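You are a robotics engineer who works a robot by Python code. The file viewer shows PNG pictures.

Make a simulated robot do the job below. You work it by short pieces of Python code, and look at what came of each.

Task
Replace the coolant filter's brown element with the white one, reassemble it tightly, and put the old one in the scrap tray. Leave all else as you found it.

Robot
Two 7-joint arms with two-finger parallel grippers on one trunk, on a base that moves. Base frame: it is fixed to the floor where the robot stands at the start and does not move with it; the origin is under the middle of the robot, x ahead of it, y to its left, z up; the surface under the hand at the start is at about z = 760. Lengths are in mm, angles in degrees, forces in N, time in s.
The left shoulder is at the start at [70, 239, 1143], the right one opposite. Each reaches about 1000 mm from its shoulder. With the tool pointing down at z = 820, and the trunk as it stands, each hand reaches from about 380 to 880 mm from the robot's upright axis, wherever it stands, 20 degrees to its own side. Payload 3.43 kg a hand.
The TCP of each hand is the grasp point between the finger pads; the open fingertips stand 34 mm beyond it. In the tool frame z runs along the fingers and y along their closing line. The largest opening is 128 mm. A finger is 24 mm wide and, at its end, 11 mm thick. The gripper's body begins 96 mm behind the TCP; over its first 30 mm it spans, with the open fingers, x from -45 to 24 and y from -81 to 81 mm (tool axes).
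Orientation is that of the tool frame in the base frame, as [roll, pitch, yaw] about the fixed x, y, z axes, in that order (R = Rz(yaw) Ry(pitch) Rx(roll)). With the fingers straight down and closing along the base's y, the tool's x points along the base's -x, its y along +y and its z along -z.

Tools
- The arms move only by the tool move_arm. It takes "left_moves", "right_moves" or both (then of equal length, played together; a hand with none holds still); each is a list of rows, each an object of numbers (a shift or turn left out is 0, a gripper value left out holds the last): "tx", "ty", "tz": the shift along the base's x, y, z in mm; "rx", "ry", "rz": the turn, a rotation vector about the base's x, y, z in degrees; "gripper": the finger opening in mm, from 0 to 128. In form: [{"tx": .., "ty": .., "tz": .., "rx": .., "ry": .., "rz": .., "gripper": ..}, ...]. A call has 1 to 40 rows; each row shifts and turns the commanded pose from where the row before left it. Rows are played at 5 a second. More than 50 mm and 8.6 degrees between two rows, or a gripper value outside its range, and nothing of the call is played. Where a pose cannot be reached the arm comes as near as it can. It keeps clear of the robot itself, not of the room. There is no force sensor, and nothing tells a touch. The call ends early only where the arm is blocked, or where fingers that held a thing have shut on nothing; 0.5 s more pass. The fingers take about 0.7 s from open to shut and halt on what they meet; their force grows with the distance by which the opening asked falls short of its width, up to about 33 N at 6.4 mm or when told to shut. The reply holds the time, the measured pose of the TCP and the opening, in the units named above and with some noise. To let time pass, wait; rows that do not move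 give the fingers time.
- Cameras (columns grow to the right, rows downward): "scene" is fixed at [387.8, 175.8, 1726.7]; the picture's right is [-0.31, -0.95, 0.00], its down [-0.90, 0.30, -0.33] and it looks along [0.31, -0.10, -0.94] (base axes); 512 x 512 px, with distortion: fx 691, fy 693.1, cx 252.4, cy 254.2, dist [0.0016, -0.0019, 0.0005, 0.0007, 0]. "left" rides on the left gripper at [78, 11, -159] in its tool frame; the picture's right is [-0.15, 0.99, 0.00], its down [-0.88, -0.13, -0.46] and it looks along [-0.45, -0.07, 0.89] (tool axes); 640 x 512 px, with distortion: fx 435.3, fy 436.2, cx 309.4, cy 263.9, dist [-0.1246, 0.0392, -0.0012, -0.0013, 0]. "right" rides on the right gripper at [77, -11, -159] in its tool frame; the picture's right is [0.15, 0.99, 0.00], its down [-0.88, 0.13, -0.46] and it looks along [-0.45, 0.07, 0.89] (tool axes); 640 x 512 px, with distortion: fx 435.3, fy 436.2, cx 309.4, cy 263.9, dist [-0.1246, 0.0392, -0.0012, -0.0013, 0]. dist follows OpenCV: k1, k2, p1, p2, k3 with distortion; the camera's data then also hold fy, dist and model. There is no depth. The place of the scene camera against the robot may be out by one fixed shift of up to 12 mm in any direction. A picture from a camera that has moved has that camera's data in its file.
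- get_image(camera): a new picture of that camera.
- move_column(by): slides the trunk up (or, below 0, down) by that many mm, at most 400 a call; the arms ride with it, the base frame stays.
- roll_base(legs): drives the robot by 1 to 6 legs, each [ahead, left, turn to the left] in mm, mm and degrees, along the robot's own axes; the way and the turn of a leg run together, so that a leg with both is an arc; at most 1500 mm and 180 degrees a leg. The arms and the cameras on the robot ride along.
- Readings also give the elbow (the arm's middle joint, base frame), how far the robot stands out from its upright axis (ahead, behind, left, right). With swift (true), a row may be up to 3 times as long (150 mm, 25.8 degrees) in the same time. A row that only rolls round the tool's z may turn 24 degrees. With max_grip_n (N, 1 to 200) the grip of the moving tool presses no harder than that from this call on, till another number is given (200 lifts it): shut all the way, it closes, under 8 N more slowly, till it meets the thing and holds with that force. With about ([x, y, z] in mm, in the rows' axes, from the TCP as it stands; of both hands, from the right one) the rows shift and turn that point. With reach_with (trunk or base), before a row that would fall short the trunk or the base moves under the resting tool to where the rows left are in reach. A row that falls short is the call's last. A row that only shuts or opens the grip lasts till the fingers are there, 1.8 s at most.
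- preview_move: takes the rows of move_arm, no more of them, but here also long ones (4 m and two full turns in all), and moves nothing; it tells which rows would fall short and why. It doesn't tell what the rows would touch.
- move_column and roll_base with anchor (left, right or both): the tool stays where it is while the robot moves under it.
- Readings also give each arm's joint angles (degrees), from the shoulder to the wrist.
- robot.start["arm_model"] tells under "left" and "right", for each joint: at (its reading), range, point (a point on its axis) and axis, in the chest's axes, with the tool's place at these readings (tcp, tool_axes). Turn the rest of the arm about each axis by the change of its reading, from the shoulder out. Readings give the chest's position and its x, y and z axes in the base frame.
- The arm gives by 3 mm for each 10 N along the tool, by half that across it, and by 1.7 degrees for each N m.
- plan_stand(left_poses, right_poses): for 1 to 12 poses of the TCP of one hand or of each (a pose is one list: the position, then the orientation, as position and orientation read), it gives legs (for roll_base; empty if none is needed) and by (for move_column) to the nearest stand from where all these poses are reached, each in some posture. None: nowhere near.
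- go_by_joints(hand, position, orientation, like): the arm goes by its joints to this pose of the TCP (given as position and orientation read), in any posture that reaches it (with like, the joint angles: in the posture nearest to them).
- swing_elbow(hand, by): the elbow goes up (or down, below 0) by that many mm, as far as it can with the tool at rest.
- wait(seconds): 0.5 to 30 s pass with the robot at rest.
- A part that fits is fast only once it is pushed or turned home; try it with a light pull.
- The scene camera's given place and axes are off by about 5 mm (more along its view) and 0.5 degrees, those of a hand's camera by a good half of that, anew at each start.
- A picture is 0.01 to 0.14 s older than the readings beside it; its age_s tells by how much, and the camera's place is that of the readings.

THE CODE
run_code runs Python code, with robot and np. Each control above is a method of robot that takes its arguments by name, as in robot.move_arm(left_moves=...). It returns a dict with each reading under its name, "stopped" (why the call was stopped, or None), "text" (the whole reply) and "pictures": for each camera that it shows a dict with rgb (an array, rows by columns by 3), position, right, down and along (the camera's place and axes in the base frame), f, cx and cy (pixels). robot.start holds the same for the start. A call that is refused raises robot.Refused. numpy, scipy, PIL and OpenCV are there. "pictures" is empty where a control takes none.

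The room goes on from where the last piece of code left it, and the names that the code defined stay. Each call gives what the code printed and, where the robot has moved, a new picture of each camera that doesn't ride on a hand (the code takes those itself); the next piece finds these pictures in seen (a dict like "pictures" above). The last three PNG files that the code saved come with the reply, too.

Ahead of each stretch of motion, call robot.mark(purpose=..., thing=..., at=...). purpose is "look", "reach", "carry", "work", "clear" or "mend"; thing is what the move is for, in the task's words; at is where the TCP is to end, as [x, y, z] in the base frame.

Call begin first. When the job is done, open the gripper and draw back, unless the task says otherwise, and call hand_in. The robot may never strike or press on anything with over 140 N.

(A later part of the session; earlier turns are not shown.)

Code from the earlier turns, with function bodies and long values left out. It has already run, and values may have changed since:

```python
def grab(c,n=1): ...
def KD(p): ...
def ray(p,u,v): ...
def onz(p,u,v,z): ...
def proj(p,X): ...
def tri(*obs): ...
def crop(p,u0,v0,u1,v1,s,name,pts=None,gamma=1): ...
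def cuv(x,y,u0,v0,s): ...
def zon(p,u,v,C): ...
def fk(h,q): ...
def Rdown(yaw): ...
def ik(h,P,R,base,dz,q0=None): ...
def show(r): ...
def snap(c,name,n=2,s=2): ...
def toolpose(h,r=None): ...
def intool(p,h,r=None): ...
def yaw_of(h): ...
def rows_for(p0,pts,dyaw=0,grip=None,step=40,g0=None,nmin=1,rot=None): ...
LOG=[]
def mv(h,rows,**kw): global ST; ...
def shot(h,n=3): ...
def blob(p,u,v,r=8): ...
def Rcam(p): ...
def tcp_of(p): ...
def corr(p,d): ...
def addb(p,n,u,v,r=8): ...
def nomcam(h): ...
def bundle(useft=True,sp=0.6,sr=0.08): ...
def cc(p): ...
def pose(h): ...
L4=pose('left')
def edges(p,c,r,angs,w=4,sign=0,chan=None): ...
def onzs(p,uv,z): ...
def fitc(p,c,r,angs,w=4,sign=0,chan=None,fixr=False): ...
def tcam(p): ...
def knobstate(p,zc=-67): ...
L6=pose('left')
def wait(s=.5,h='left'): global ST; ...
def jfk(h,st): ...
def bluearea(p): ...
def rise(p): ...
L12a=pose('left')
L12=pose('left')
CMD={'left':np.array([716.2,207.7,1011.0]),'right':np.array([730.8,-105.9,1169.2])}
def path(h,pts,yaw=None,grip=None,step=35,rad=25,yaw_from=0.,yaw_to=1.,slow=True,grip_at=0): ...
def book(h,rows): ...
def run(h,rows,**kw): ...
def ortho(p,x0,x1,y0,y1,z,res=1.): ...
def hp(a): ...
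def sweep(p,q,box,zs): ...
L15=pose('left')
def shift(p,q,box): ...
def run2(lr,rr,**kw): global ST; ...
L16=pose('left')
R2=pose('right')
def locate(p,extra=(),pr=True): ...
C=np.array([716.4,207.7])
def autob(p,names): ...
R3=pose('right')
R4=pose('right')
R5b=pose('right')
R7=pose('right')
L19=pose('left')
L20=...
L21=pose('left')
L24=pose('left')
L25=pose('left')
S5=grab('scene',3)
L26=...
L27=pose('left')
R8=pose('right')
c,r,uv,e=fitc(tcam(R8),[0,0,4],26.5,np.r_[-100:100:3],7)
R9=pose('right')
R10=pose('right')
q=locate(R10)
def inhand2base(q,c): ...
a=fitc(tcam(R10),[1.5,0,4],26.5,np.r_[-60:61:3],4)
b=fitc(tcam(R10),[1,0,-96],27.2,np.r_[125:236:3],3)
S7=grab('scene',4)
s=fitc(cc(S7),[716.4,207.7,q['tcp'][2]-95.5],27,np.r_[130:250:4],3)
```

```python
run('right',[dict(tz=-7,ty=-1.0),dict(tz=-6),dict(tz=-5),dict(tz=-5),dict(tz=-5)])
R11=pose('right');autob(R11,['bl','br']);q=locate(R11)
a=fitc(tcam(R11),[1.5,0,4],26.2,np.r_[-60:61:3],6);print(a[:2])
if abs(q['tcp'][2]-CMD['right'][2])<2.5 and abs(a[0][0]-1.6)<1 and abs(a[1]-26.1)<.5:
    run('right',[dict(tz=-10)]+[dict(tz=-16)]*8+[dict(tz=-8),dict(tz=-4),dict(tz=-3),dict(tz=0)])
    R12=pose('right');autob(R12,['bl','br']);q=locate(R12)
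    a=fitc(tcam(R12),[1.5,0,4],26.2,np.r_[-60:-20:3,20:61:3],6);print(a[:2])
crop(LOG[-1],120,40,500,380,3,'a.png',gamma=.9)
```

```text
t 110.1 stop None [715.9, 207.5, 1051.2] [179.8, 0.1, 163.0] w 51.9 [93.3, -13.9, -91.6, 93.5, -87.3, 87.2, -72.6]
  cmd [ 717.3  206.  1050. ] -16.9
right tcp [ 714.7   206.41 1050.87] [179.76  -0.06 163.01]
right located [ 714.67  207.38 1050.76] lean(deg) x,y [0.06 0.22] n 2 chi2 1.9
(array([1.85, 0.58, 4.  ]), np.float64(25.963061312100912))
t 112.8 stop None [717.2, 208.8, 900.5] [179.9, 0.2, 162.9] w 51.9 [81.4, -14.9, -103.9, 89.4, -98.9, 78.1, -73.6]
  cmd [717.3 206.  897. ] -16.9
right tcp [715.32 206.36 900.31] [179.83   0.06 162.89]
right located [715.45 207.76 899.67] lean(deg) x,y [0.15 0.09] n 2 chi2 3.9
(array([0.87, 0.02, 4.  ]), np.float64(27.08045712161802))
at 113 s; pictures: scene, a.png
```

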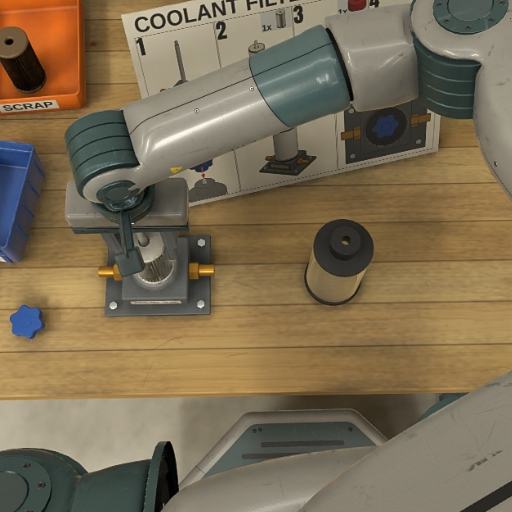

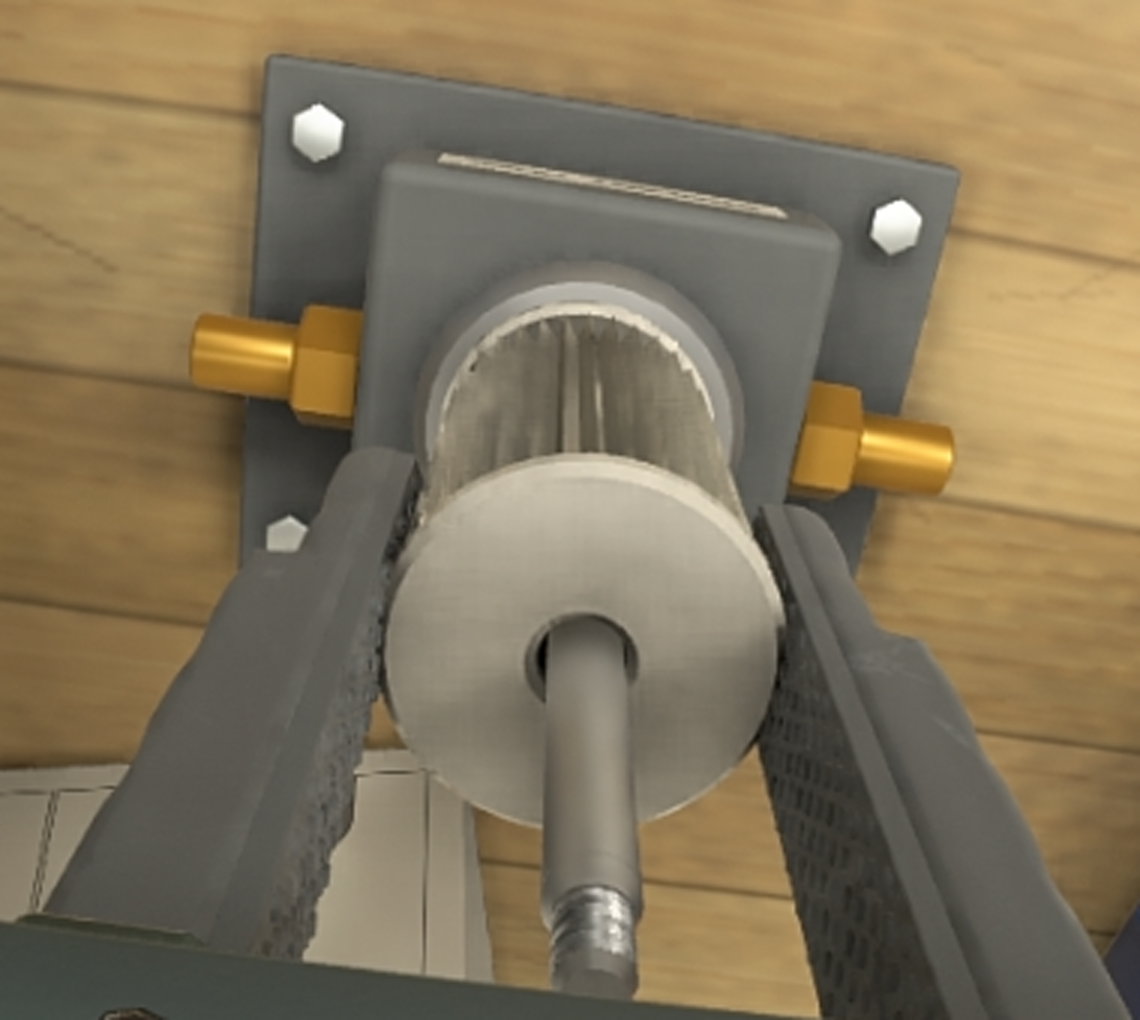

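```python
L28=pose('left');q=locate(L28)
c,r,uv,e=fitc(q,[730,491,778],20.3,np.r_[-100:101:4],6,chan=[1,-1,0],sign=-1);print(c,r,e)
tgt=CMD['left']+np.r_[c[:2]-q['tcp'][:2],0];tgt[2]=795.5;print(tgt)
assert np.linalg.norm(tgt[:2]-[730,490])<4
robot.mark(purpose='clear',thing='white element',at=[716,208,1025])
run('right',[dict(gripper=57,tz=2),dict(gripper=76),dict(tz=16),dict(tz=30),dict(tz=35)])
robot.mark(purpose='reach',thing='red ring',at=[float(v) for v in tgt])
run2(path('left',[tgt],step=6),path('right',[[717.3,206,1030],[660,40,1025],[635,-30,985]],rad=25,step=34))
run('left',[dict(gripper=0)],max_grip_n=20)
L29=pose('left');R13=pose('right')
for p in (L20,L21,L29): print(fitc(tcam(p),[0,0,-16],20.3,np.r_[-70:71:3],4,chan=[1,-1,0],sign=-1)[:2])
S8=grab('scene',4);S8['h']='scene';crop(S8,90,190,230,330,7,'b.png',gamma=.8)
print('white top',fitc(cc(S8),[716.4,207.7,903],26.5,np.r_[-90:110:4],3,chan=[0,0,1],sign=-1)[:2])
crop(L29,120,40,500,380,3,'a.png',gamma=.8)
```

```text
left tcp [729.35 493.09 842.33] [-179.84   -0.23  179.89]
left located [729.68 492.7  842.91] lean(deg) x,y [-0.21 -0.18] n 0 chi2 0.0
[728.83 492.07 778.  ] 20.655525047072818 0.019234649105907664
[729.15 489.37 795.5 ]
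t 114.5 stop None [714.2, 207.7, 981.6] [179.8, 0.1, 163.0] w 76.0 [88.0, -14.3, -97.5, 92.9, -92.8, 82.9, -72.4]
  cmd [717.3 206.  980. ] -16.9
t 117.8 left [729.8, 490.5, 794.9] [-179.8, -0.2, 179.8] w 64.2 [49.6, 85.2, -91.9, 118.9, 63.3, -55.7, 58.9] cmd [729.15 489.37 795.5 ] 0.0
t 117.8 right [634.0, -28.1, 983.4] [179.8, 0.1, 162.9] w 76.0 [89.3, 18.7, -99.6, 128.8, -97.1, 82.7, -69.2] cmd [635. -30. 985.] -16.9
t 118.9 stop None [730.1, 490.0, 795.4] [-179.8, -0.3, 179.9] w 40.2 [49.6, 85.1, -91.8, 118.8, 63.7, -55.9, 58.7]
  cmd [729.15 489.37 795.5 ] 0.0
left tcp [729.66 490.27 795.75] [-179.81   -0.44  179.84]
right tcp [632.46 -29.39 984.87] [179.79  -0.05 162.93]
(array([  1.12,  -0.11, -16.  ]), np.float64(20.302688954582447))
(array([  0.66,  -0.14, -16.  ]), np.float64(20.49318791311233))
(array([  0.42,  -0.01, -16.  ]), np.float64(20.32711034302813))
white top (array([716.24, 208.02, 903.  ]), np.float64(27.06657868493602))
at 119 s; pictures: scene, b.png, a.png
```

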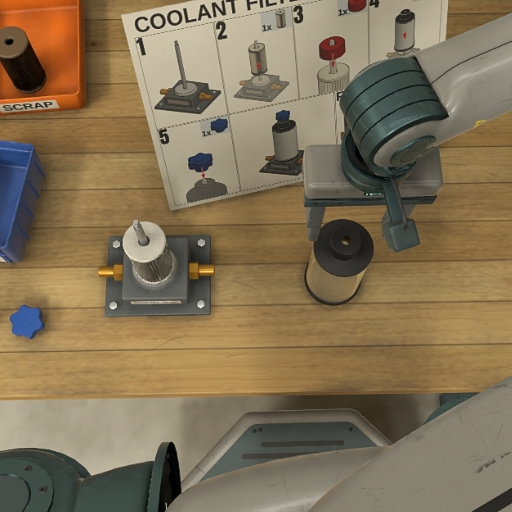

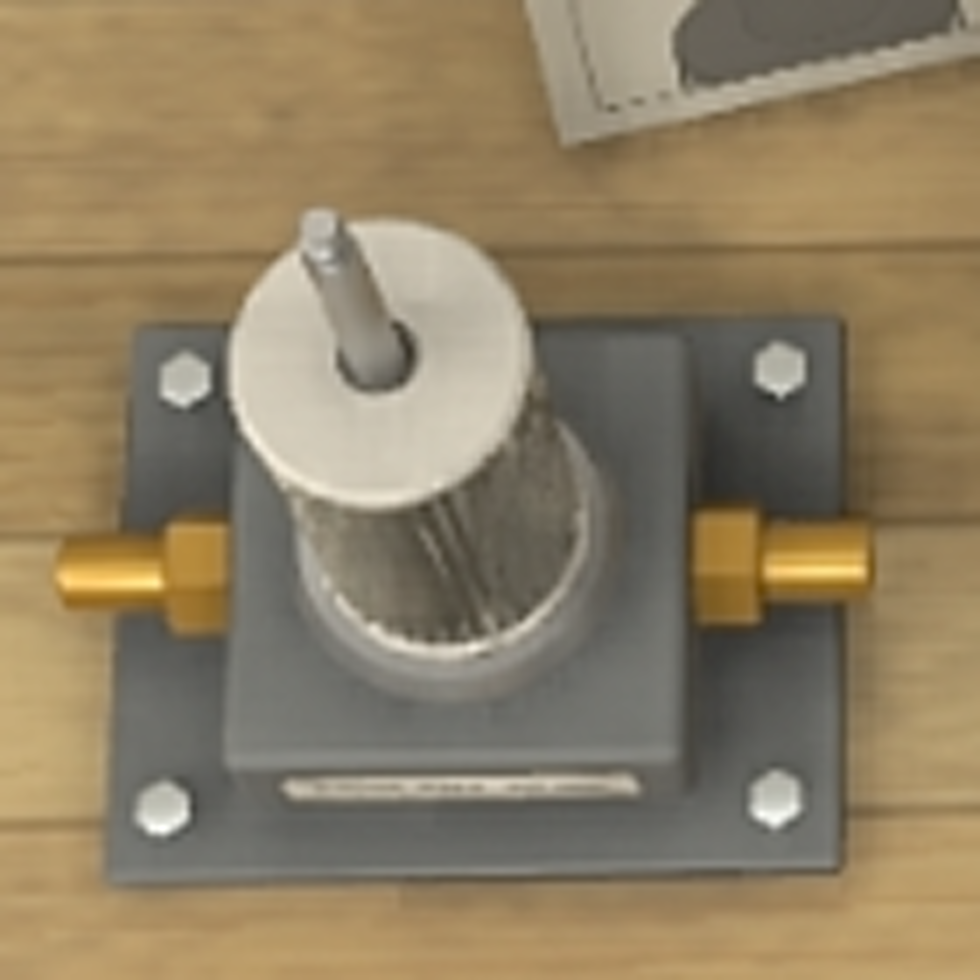

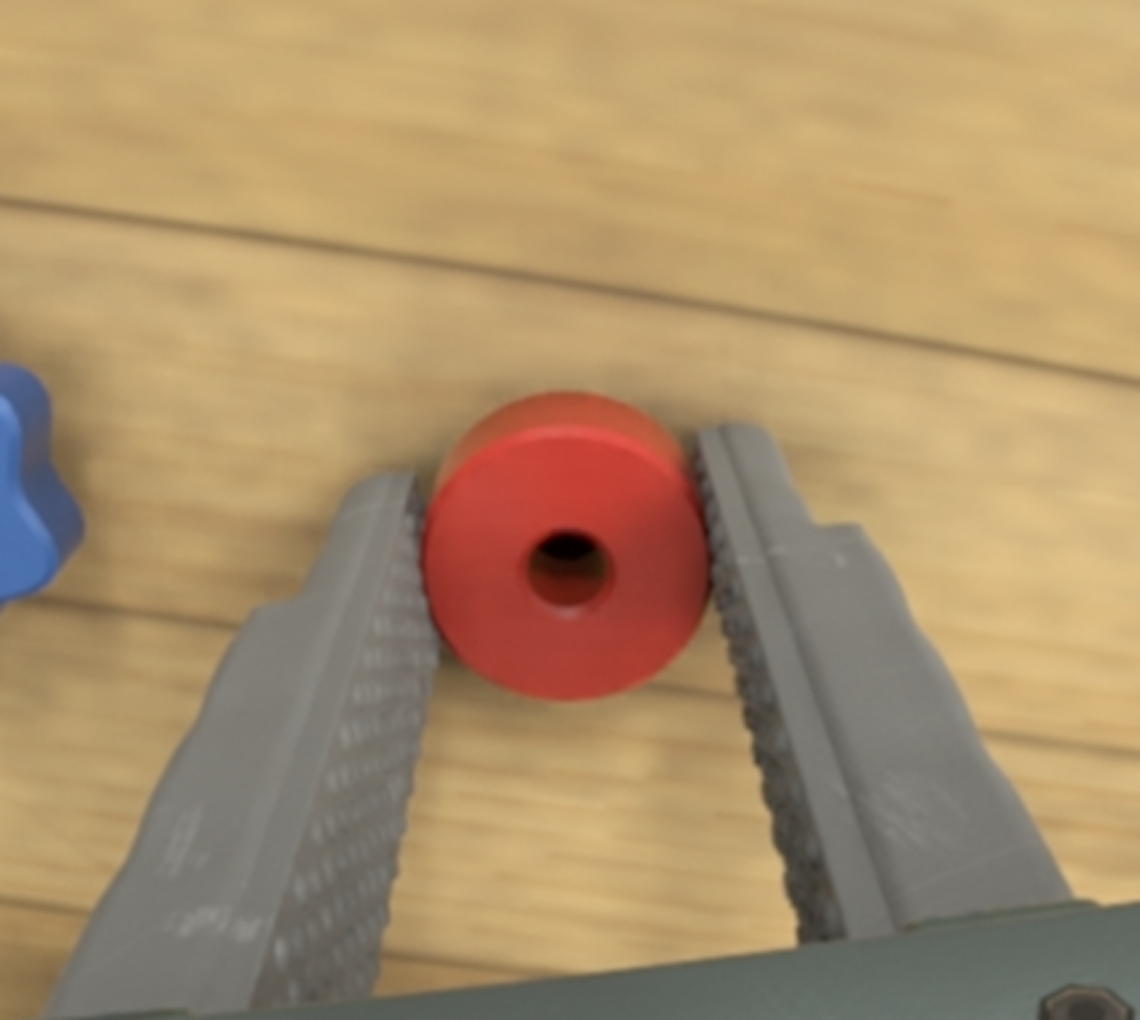

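```python
robot.mark(purpose='carry',thing='red ring onto the rod',at=[716,208,941])
run('left',path('left',[[729.5,489.5,900],[738,340,1035],[716.3,207.3,1035],[716.3,207.3,1018]],step=33,rad=50)+[dict(tz=0)])
L30=pose('left');autob(L30,['bl','br','tr']);q=locate(L30)
q19=locate(L19)
d=q19['tcp'][:2]+[.4,-.3]-q['tcp'][:2];print('corr',d)
assert np.linalg.norm(d)<3
run('left',[dict(tx=float(d[0]),ty=float(d[1]),tz=-6),dict(tz=-6),dict(tz=-6),dict(tz=-6),dict(tz=-6)])
L31=pose('left');autob(L31,['bl','br']);q=locate(L31)
a=fitc(tcam(L31),[0,0,-16],20.3,np.r_[-70:71:3],5,chan=[1,-1,0],sign=-1);print(a[:2])
crop(L31,120,40,500,380,3,'a.png',gamma=.8)
if abs(q['tcp'][2]-CMD['left'][2])<2.5 and abs(a[0][0]-.6)<1.2:
    run('left',[dict(tz=-10),dict(tz=-12),dict(tz=-12),dict(tz=-8),dict(tz=-5),dict(tz=-2),dict(tz=0)])
    L32=pose('left');autob(L32,['bl','br']);q=locate(L32)
    crop(L32,120,40,500,380,3,'b.png',gamma=.8)
```

```text
t 122.7 stop None [717.9, 208.3, 1017.0] [-179.8, -0.4, 179.8] w 40.2 [73.2, 52.4, -74.3, 138.7, 85.1, -98.9, 101.4]
  cmd [ 716.3  207.3 1018. ] 0.0
left tcp [ 718.34  208.28 1016.94] [-179.82   -0.44  179.83]
left located [ 716.97  207.53 1016.94] lean(deg) x,y [-0.46 -0.22] n 3 chi2 4.7
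left located [716.07 208.6  941.57] lean(deg) x,y [-0.18 -0.06] n 4 chi2 2.8
corr [-0.49  0.77]
t 124.2 stop None [716.7, 209.5, 988.6] [-179.8, -0.4, 179.8] w 40.2 [69.8, 52.7, -76.1, 138.2, 80.3, -97.2, 100.3]
  cmd [715.81 208.07 988.  ] 0.0
left tcp [715.31 208.17 987.18] [-179.82   -0.49  179.82]
left located [715.97 208.77 987.63] lean(deg) x,y [-0.44 -0.19] n 2 chi2 0.4
(array([  0.5 ,   0.15, -16.  ]), np.float64(20.40617939456166))
t 125.7 stop None [715.6, 209.5, 944.0] [-179.7, -0.3, 179.9] w 40.2 [64.7, 52.6, -78.7, 136.5, 73.1, -94.4, 98.4]
  cmd [715.81 208.07 939.  ] 0.0
left tcp [716.09 209.32 942.6 ] [-179.85   -0.32  179.87]
left located [715.36 208.96 942.86] lean(deg) x,y [-0.32 -0.23] n 2 chi2 3.0
at 126 s; pictures: scene, a.png, b.png
```

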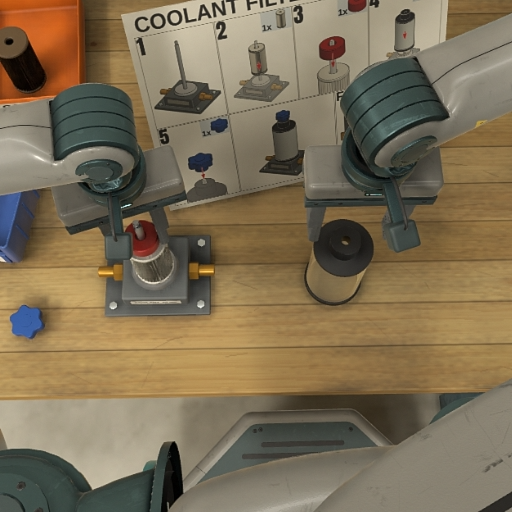

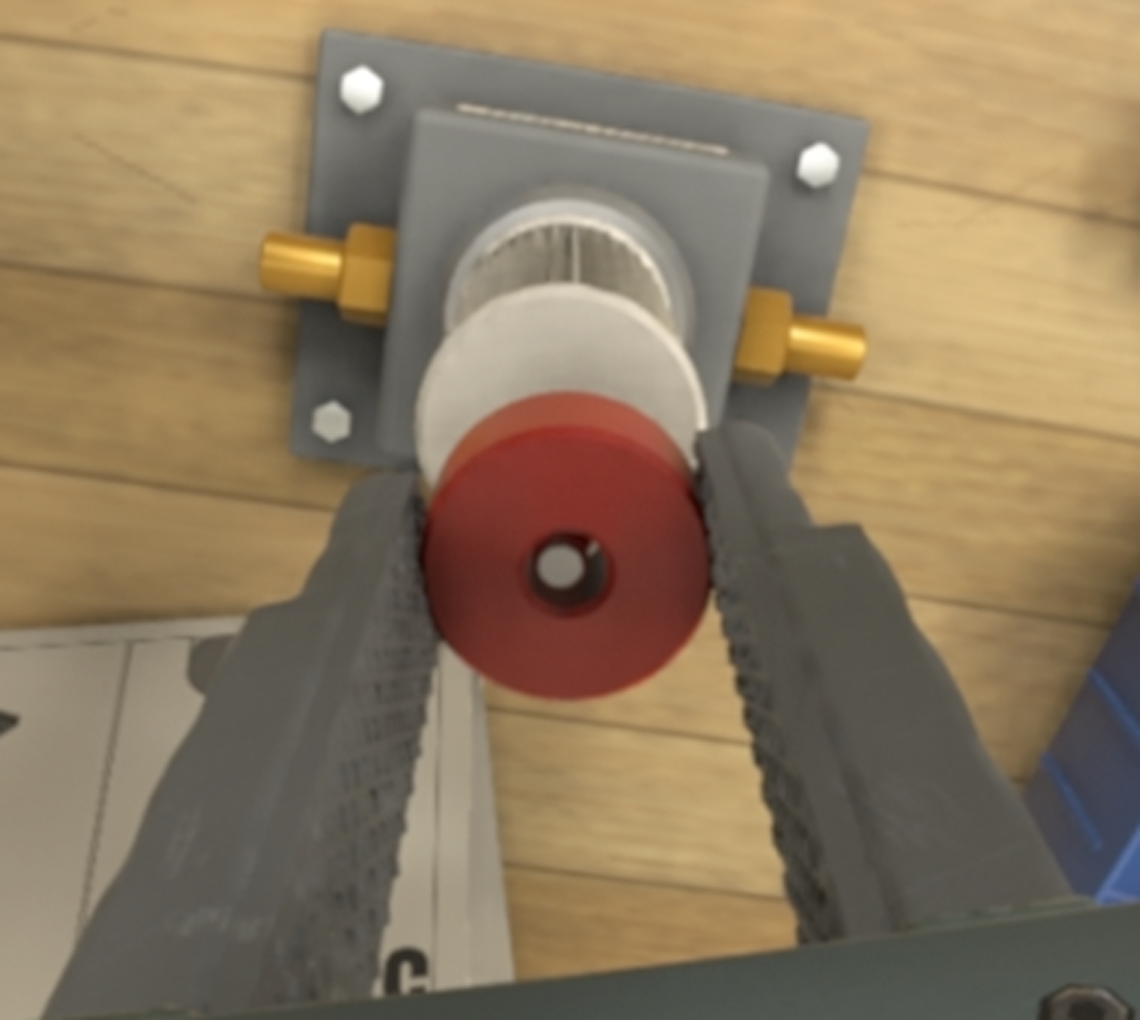

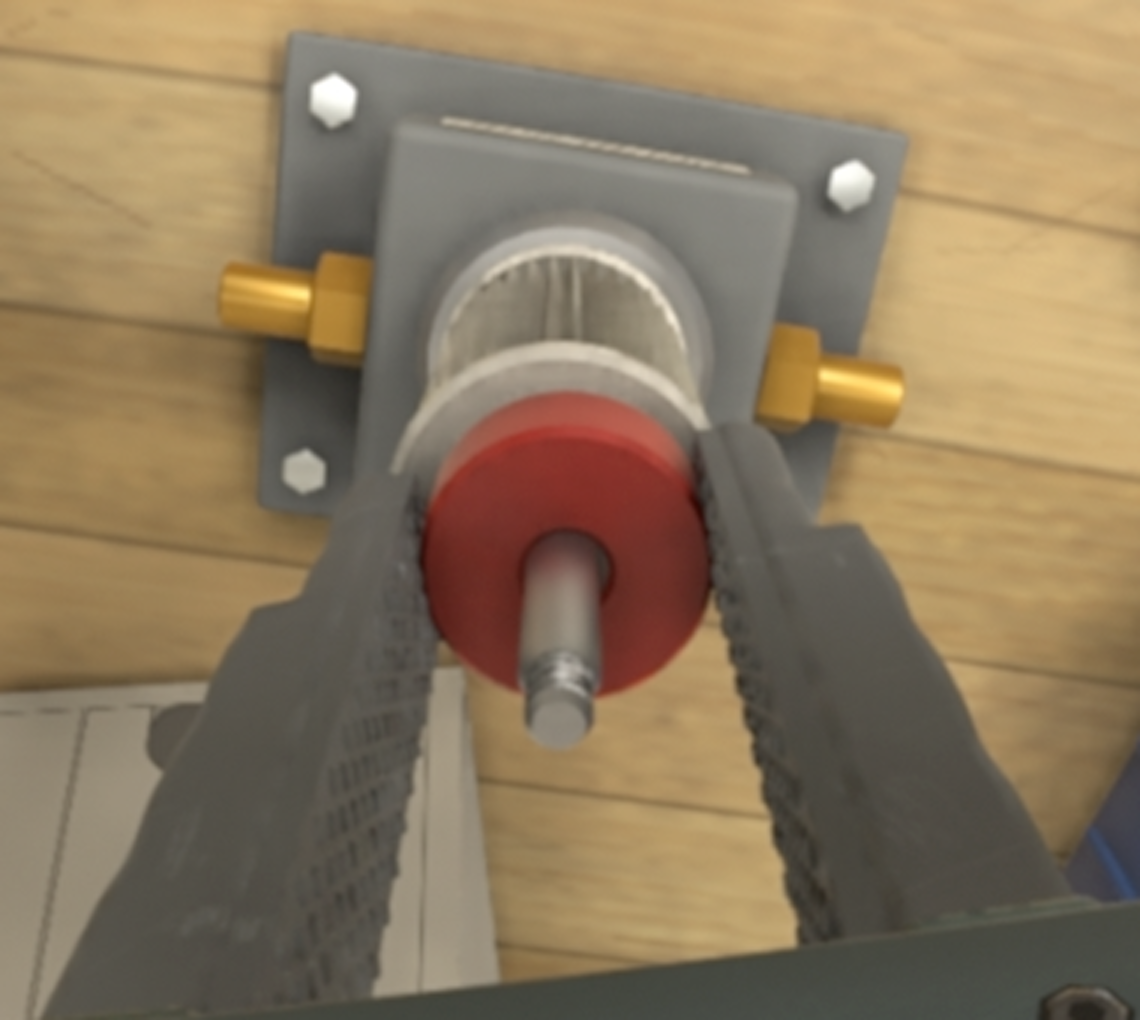

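```python
R14=pose('right');autob(R14,['br','tr']);q=locate(R14)
c,r,uv,e=fitc(q,[632,-30,893],38.3,np.r_[-100:101:4],6);print(c,r,e)
tgt=CMD['right']+np.r_[c[:2]-q['tcp'][:2],0];tgt[2]=932.5;print(tgt)
assert np.linalg.norm(tgt[:2]-[635,-30])<4
robot.mark(purpose='clear',thing='red ring',at=[716,208,1025])
run('left',[dict(gripper=45,tz=3),dict(gripper=66),dict(tz=16),dict(tz=30)])
robot.mark(purpose='reach',thing='bowl',at=[float(v) for v in tgt])
run2(path('left',[[715.8,208,1035],[738,340,1030],[705,400,950],[704.5,399.5,850]],yaw=58,rad=35,step=30,yaw_from=.15),path('right',[tgt],step=5))
run('right',[dict(gripper=0)],max_grip_n=200)
R15=pose('right');L33=pose('left')
for p in (R3,R4,R5b,R15): print(fitc(tcam(p),[0,0,-40],38.3,np.r_[-25:26:3,105:256:4],4)[:2],fitc(tcam(p),[0,0,-176],40.7,np.r_[130:231:4],4,sign=1)[:2])
S9=grab('scene',4);S9['h']='scene';crop(S9,90,190,230,330,7,'b.png',gamma=.8)
crop(R15,120,40,500,380,3,'a.png',gamma=.8)
```

```text
right tcp [631.57 -29.5  985.49] [179.83   0.12 162.89]
right located [632.04 -29.13 984.87] lean(deg) x,y [0.18 0.11] n 2 chi2 2.0
[633.18 -29.57 893.  ] 38.10390765515635 0.005903028273110067
[636.15 -30.44 932.5 ]
t 127.4 stop None [717.2, 208.1, 989.0] [-179.9, -0.2, 179.9] w 66.1 [70.4, 52.5, -76.7, 138.2, 80.2, -97.2, 100.5]
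  cmd [715.81 208.07 988.  ] 0.0
t 130.9 left [705.4, 399.2, 849.1] [-179.9, -0.1, -122.0] w 66.1 [47.3, 80.4, -81.6, 132.8, 60.8, -70.8, 131.9] cmd [704.5 399.5 850. ] 58.0
t 130.9 right [633.2, -27.7, 932.6] [179.8, 0.1, 162.8] w 76.0 [84.2, 18.3, -103.5, 126.9, -104.1, 81.1, -69.6] cmd [636.15 -30.44 932.5 ] -16.9
t 131.8 stop None [633.6, -28.9, 933.8] [179.8, 0.1, 162.8] w 37.4 [84.2, 18.4, -103.4, 126.7, -103.9, 81.1, -69.8]
  cmd [636.15 -30.44 932.5 ] -16.9
right tcp [632.25 -29.77 932.65] [179.92  -0.2  162.82]
left tcp [705.32 399.72 848.67] [ 179.97   -0.16 -122.07]
(array([  1.77,  -0.36, -40.  ]), np.float64(38.92063667126706)) (array([   1.53,    0.32, -176.  ]), np.float64(41.27322298067277))
(array([  1.78,  -0.25, -40.  ]), np.float64(38.86608905155756)) (array([   4.13,    0.57, -176.  ]), np.float64(42.92362346011263))
(array([  1.81,  -0.26, -40.  ]), np.float64(38.84959960036599)) (array([   1.58,    0.27, -176.  ]), np.float64(41.18304502321013))
(array([  0.33,  -0.52, -40.  ]), np.float64(38.49991583593758)) (array([   0.63,   -0.95, -176.  ]), np.float64(41.03128608743327))
at 132 s; pictures: scene, b.png, a.png
```

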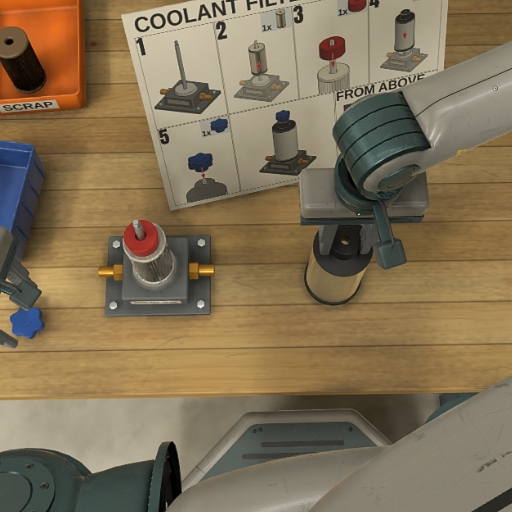

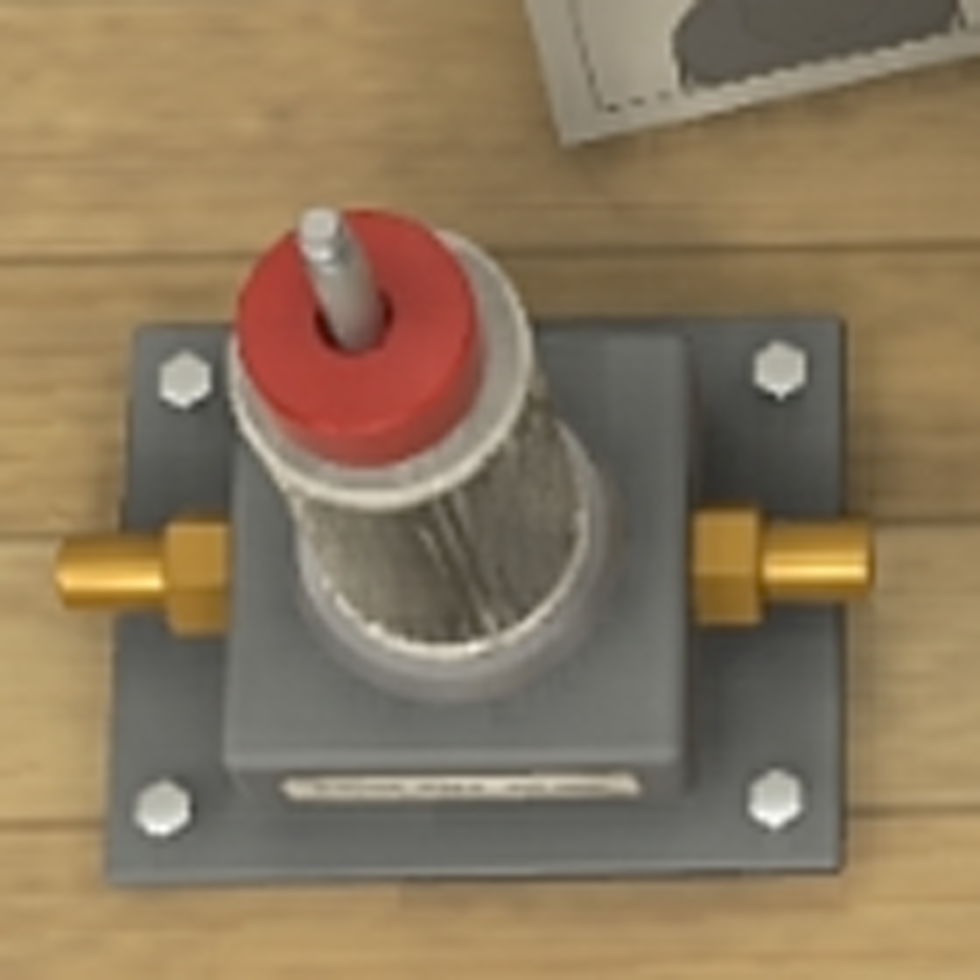

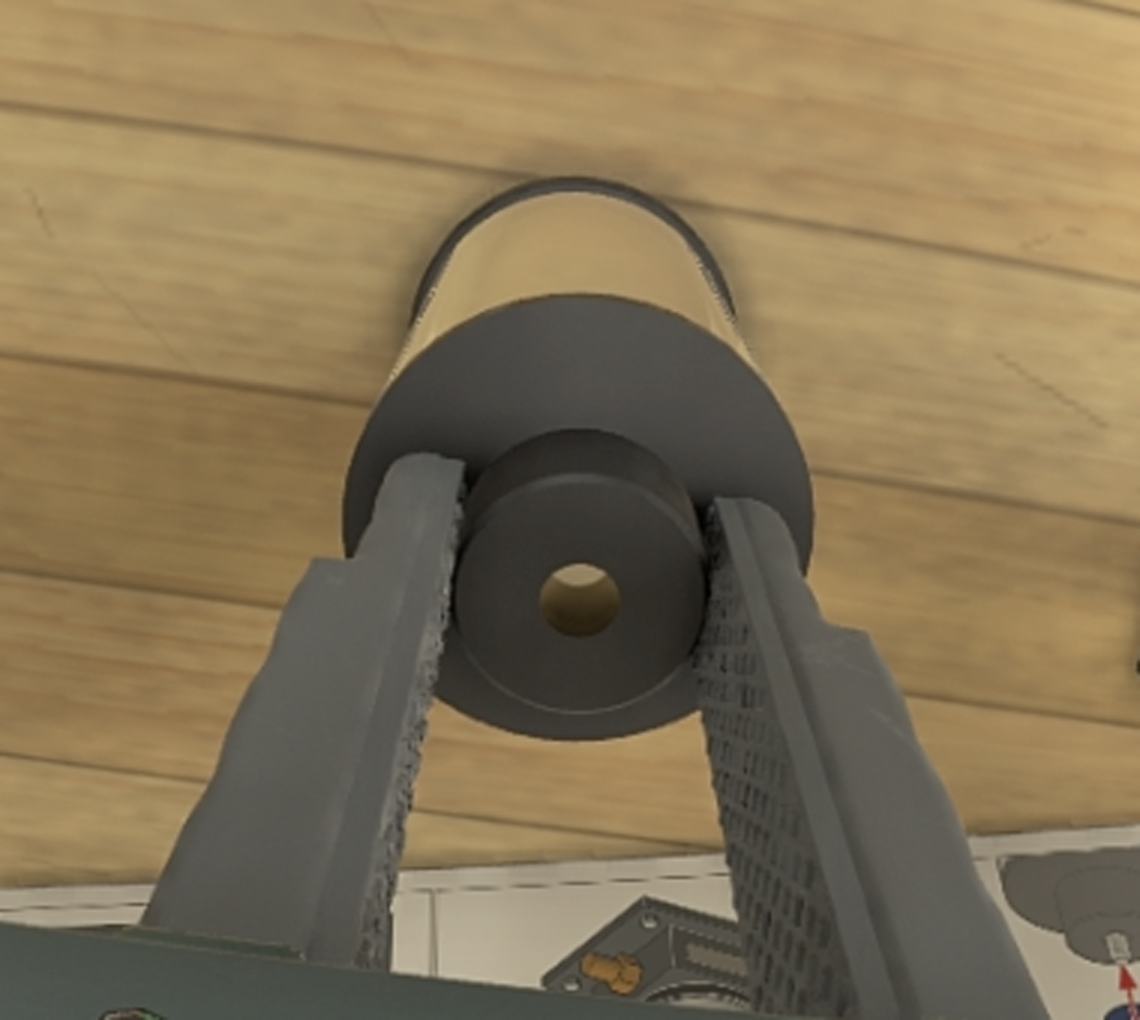

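```python
robot.mark(purpose='carry',thing='bowl onto the filter',at=[716,208,972])
run('right',path('right',[[636,-30.4,1080],[680,90,1175],[718,207,1175],[718,207,1125]],rad=45,step=34)+[dict(tz=0)])
R16=pose('right');autob(R16,['bl','br']);q=locate(R16)
a=fitc(tcam(R16),[0,0,-40],38.3,np.r_[-25:26:3,105:256:4],4);b=fitc(tcam(R16),[.6,-.9,-176],41,np.r_[130:231:4],2,sign=1)
print(a[:2],b[:2],inhand2base(q,a[0]),inhand2base(q,b[0]))
S10=grab('scene',3);S10['h']='scene';s=fitc(cc(S10),[716.4,207.7,q['tcp'][2]-174],40.7,np.arange(100,260,4),3);print(s[:2])
d=np.array([716.5,208.2])-q['tcp'][:2];print(d)
crop(S10,40,100,240,330,5,'b.png',gamma=.8)
if np.linalg.norm(d)<2.5 and np.linalg.norm(s[0][:2]-C)<4:
    run('right',path('right',[[CMD['right'][0]+d[0],CMD['right'][1]+d[1],1025]],step=20)+[dict(tz=0)])
    R17=pose('right');autob(R17,['bl','br','tr']);q=locate(R17);locate(R3)
    crop(R17,120,40,500,380,3,'a.png',gamma=.8)
```

```text
t 135.4 stop None [716.8, 209.9, 1125.7] [179.9, 0.0, 162.8] w 37.4 [102.1, -13.9, -88.4, 91.8, -78.5, 88.1, -74.1]
  cmd [ 718.  207. 1125.] -16.9
right tcp [ 715.02  209.48 1125.57] [179.84  -0.12 162.82]
right located [ 715.3   209.7  1125.47] lean(deg) x,y [-0.05  0.14] n 2 chi2 1.4
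(array([  0.36,  -0.54, -40.  ]), np.float64(38.52981864375782)) (array([   0.19,   -0.96, -176.  ]), np.float64(40.44347807055615)) [ 715.46  209.17 1085.47] [715.04 209.16 949.47]
(array([714.25, 209.38, 951.47]), np.float64(40.672872214533626))
[ 1.2 -1.5]
t 137.3 stop None [717.6, 206.5, 1025.7] [179.9, 0.0, 162.8] w 37.4 [95.0, -14.4, -97.0, 92.9, -85.8, 81.3, -73.1]
  cmd [ 719.2  205.5 1025. ] -16.9
right tcp [ 716.75  206.22 1024.54] [179.92  -0.13 162.92]
right located [ 716.94  207.06 1025.03] lean(deg) x,y [-0.05  0.13] n 3 chi2 1.8
right located [715.38 209.41 971.22] lean(deg) x,y [ 0.1  -0.16] n 4 chi2 2.5
at 137 s; pictures: scene, b.png, a.png
```

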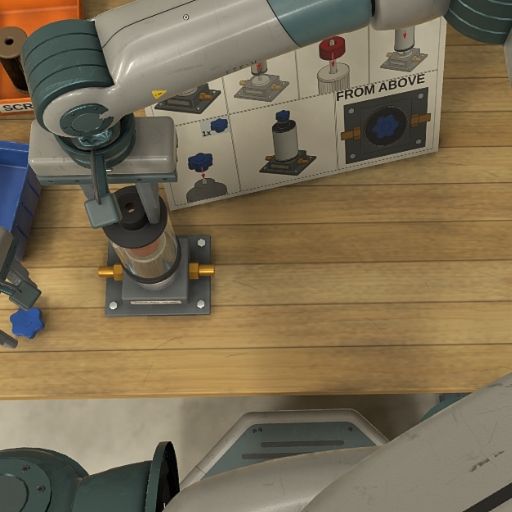

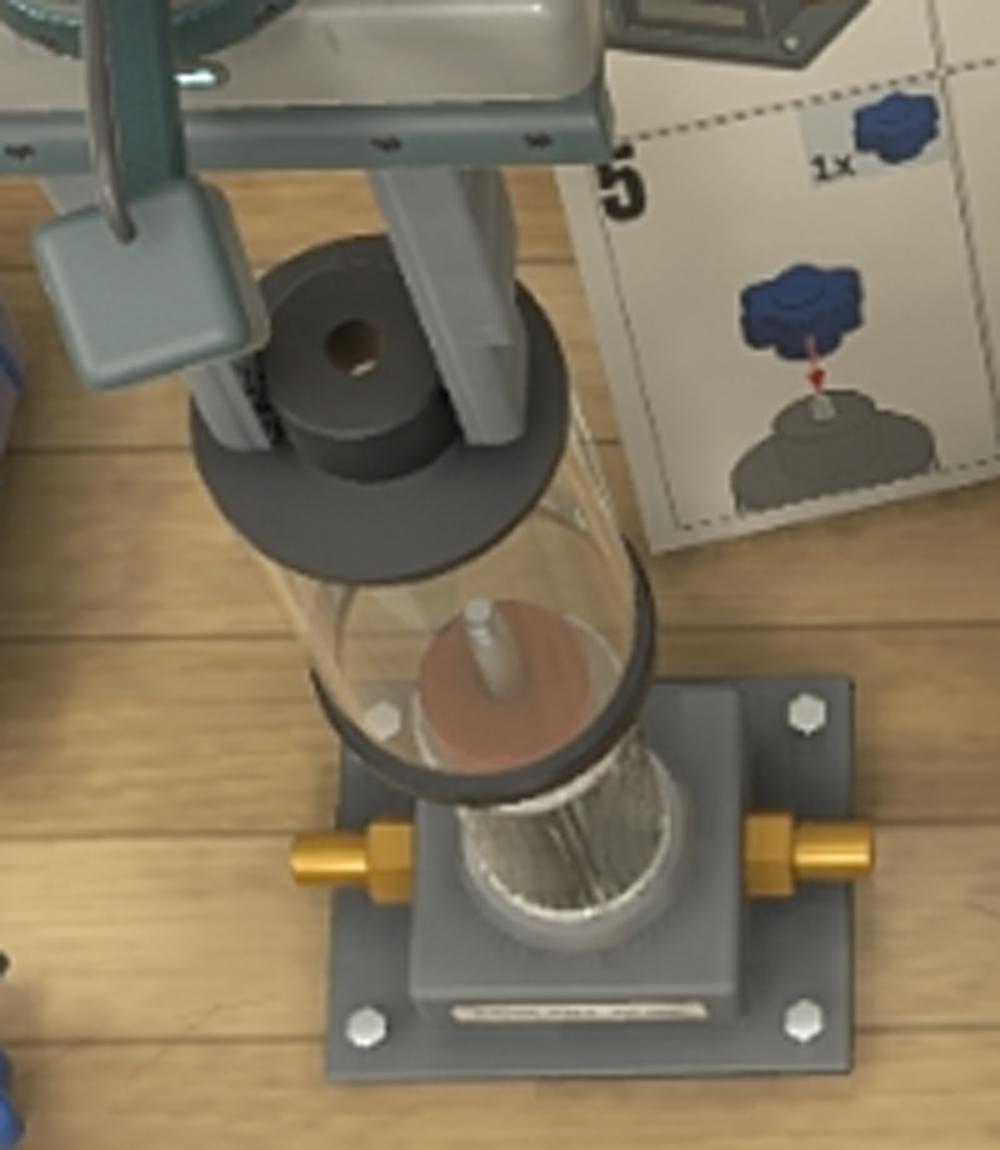

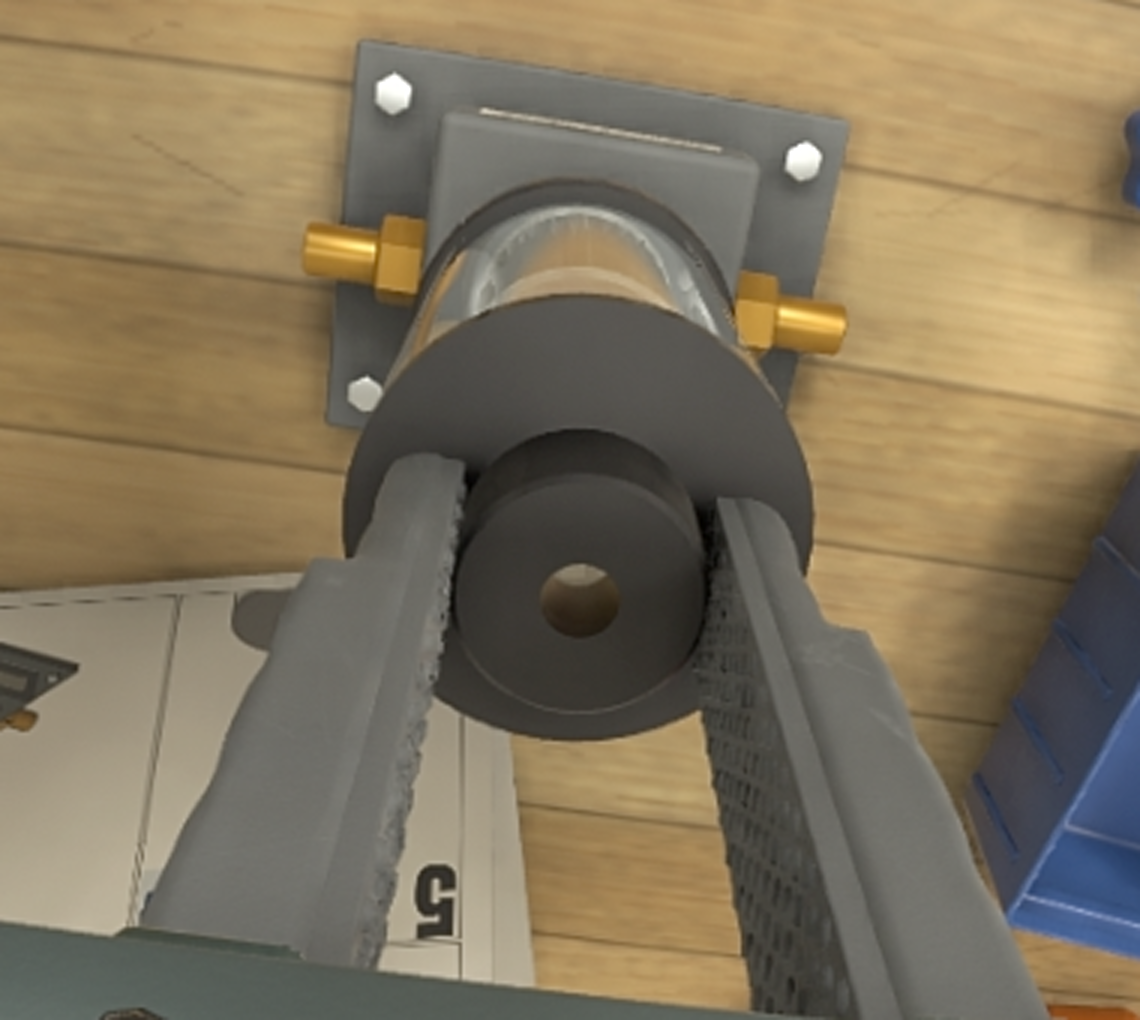

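```python
run('right',[dict(tx=-.6,ty=1.0,tz=-5),dict(tz=-5),dict(tz=-4),dict(tz=-4),dict(tz=-4)])
R18=pose('right');autob(R18,['bl','br']);q=locate(R18)
if abs(q['tcp'][2]-CMD['right'][2])<2.5:
    run('right',[dict(tz=-5)]*5+[dict(tz=-4),dict(tz=-3),dict(tz=-2),dict(tz=0)])
    R19=pose('right');autob(R19,['bl','br']);q=locate(R19)
print(fitc(tcam(LOG[-1]),[0,0,-40],38.3,np.r_[-25:26:3,105:256:4],4)[:2])
crop(LOG[-1],120,40,500,380,3,'a.png',gamma=.8)
```

```text
t 138.7 stop None [715.2, 209.3, 1003.5] [179.9, 0.0, 162.8] w 37.4 [93.3, -14.9, -98.8, 92.7, -87.5, 80.0, -72.8]
  cmd [ 718.6  206.5 1003. ] -16.9
right tcp [ 714.38  209.   1003.22] [179.96  -0.14 162.91]
right located [ 715.27  209.35 1003.07] lean(deg) x,y [-0.03  0.09] n 2 chi2 1.5
t 140.7 stop None [716.3, 209.4, 974.0] [179.7, 0.1, 162.8] w 37.4 [90.8, -15.1, -101.3, 92.1, -90.1, 78.1, -72.8]
  cmd [718.6 206.5 969. ] -16.9
right tcp [716.93 209.21 972.92] [179.68   0.04 162.99]
right located [715.51 208.65 973.05] lean(deg) x,y [0.13 0.25] n 2 chi2 4.3
(array([  0.37,  -0.66, -40.  ]), np.float64(38.59979685290004))
at 141 s; pictures: scene, a.png
```

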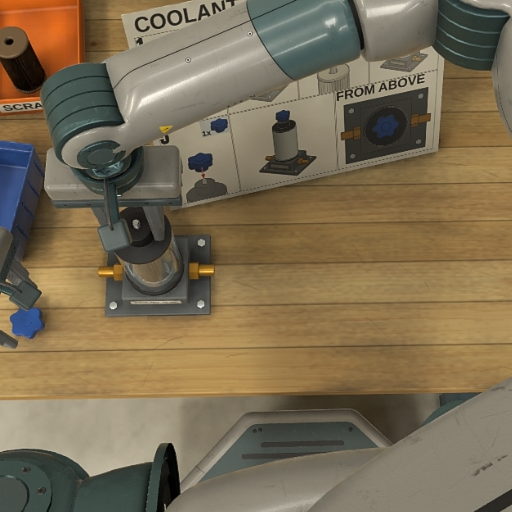

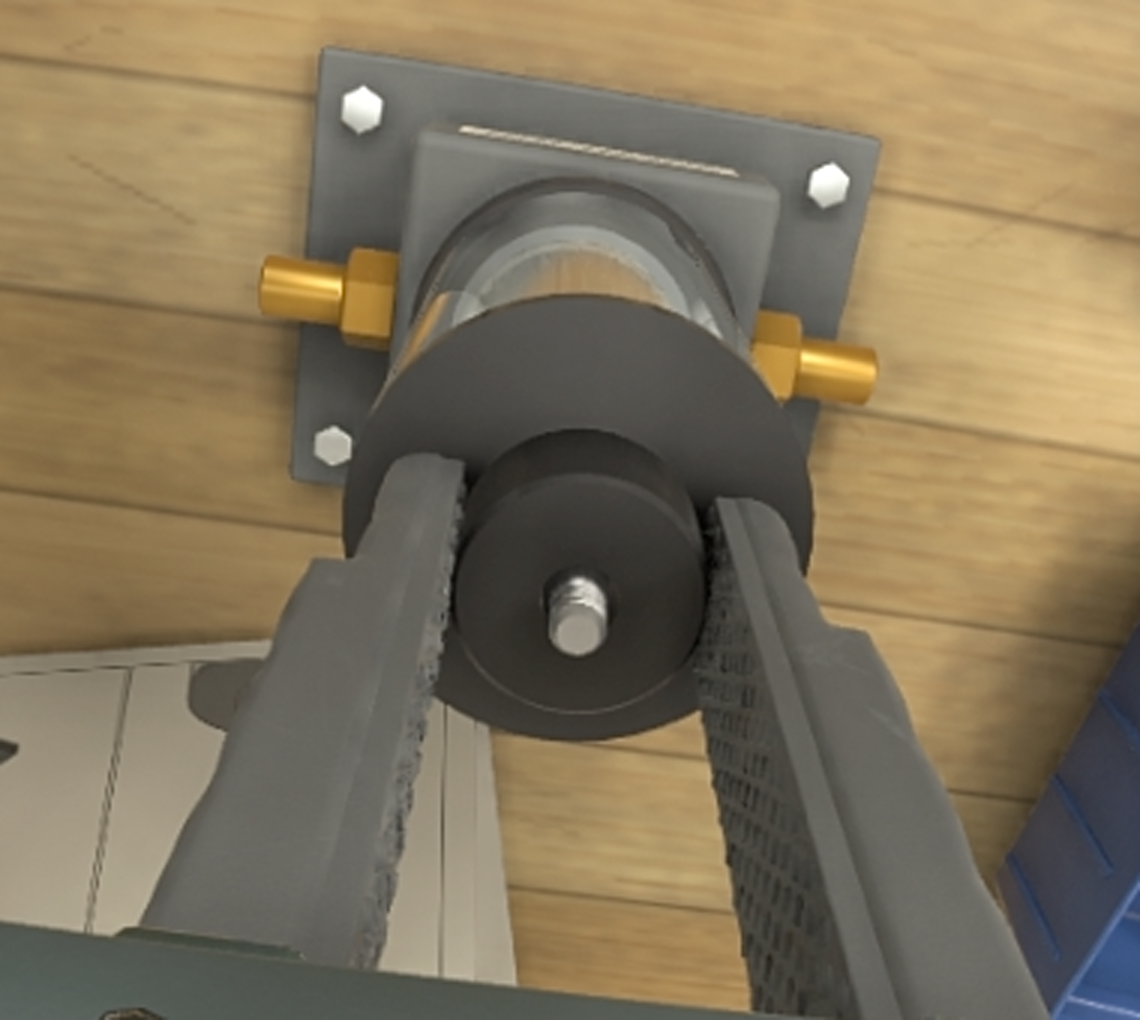

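```python
L34=pose('left');q=locate(L34)
k=fitc(q,[704,400,784],8.6,np.arange(90,271,6),4,sign=-1);print(k[:2],k[3])
print('ref',fitc(locate(L16),[704,400,784],8.6,np.arange(90,271,6),4,sign=-1)[:2])
tgt=CMD['left']+np.r_[k[0][:2]-q['tcp'][:2],0];tgt[2]=799.5;print(tgt)
assert np.linalg.norm(tgt[:2]-[704.5,400])<3
robot.mark(purpose='clear',thing='bowl',at=[640,-130,1060])
run('right',[dict(gripper=42,tz=3),dict(gripper=72),dict(tz=16),dict(tz=28)])
R20=pose('right');autob(R20,['bl','br','tr']);q=locate(R20)
print('cap now',fitc(q,[716,208,931],38.3,np.arange(-100,100,4),4)[:2],'before',fitc(locate(R2),[716,208,931],38.3,np.arange(-100,100,4),4)[:2])
robot.mark(purpose='reach',thing='blue knob',at=[float(v) for v in tgt])
run2(path('left',[tgt],step=5),path('right',[[718.6,206.5,1050],[640,-130,1060]],rad=30,step=35))
run('left',[dict(gripper=0)],max_grip_n=200)
L35=pose('left')
for p in (L4,L6,L12a,L12,L15,L35): print(fitc(tcam(p),[0,0,-13],8.7,np.arange(90,271,6),4,sign=-1)[:2],bluearea(p))
crop(L35,120,100,500,380,3,'a.png',gamma=.7);crop(R20,120,40,500,380,3,'b.png',gamma=.8)
```

```text
left tcp [703.73 399.8  848.16] [-179.96   -0.18 -122.05]
left located [704.47 399.55 848.73] lean(deg) x,y [-0.06 -0.13] n 0 chi2 0.0
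(array([704.51, 399.91, 784.  ]), np.float64(8.284390258670609)) 0.029953185405746652
left located [704.4  399.98 847.53] lean(deg) x,y [ 0.03 -0.14] n 0 chi2 0.0
ref (array([704.72, 400.4 , 784.  ]), np.float64(8.339289683927598))
[704.54 399.86 799.5 ]
t 142.4 stop None [717.2, 208.8, 1016.2] [179.7, 0.2, 163.0] w 71.3 [94.2, -14.6, -97.7, 93.0, -86.7, 80.8, -72.9]
  cmd [ 718.6  206.5 1016. ] -16.9
right tcp [ 715.4   208.66 1016.33] [179.76  -0.08 162.89]
right located [ 715.69  208.72 1016.04] lean(deg) x,y [0.11 0.24] n 3 chi2 1.5
right located [ 715.22  208.88 1027.77] lean(deg) x,y [-0.41 -0.2 ] n 5 chi2 5.0
cap now (array([716.64, 208.17, 931.  ]), np.float64(38.555046894008186)) before (array([717.01, 207.69, 931.  ]), np.float64(38.35582847022139))
t 145.4 left [707.0, 400.2, 799.5] [180.0, -0.2, -122.0] w 66.1 [45.2, 77.1, -86.3, 127.6, 55.6, -65.6, 132.6] cmd [704.54 399.86 799.5 ] 58.0
t 145.4 right [637.7, -127.4, 1060.5] [179.7, 0.2, 163.0] w 71.3 [98.9, 33.8, -97.3, 131.4, -86.2, 83.1, -83.0] cmd [ 640. -130. 1060.] -16.9
t 146.3 stop None [706.6, 399.9, 799.6] [179.9, -0.3, -122.0] w 40.4 [45.2, 77.1, -86.3, 127.5, 55.8, -65.6, 132.5]
  cmd [704.54 399.86 799.5 ] 58.0
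left tcp [703.1  400.21 797.45] [ 179.86   -0.31 -122.22]
(array([ -1.07,  -0.18, -13.  ]), np.float64(8.426498566693537)) (np.float64(8283.4375), np.float64(112.5), np.float64(106.75))
(array([ -1.09,  -0.1 , -13.  ]), np.float64(8.43428207344115)) (np.float64(8347.5), np.float64(112.25), np.float64(106.5))
(array([ -0.52,  -0.12, -13.  ]), np.float64(8.343876058268046)) (np.float64(8234.6875), np.float64(111.25), np.float64(106.0))
(array([ -0.64,  -0.08, -13.  ]), np.float64(8.351043162206874)) (np.float64(8135.875), np.float64(111.75), np.float64(105.75))
(array([ -0.62,  -0.12, -13.  ]), np.float64(8.37030050517789)) (np.float64(8062.6875), np.float64(110.5), np.float64(106.75))
(array([ -0.41,  -0.11, -13.  ]), np.float64(8.369620654428166)) (np.float64(8075.6875), np.float64(111.0), np.float64(106.75))
at 146 s; pictures: scene, a.png, b.png
```

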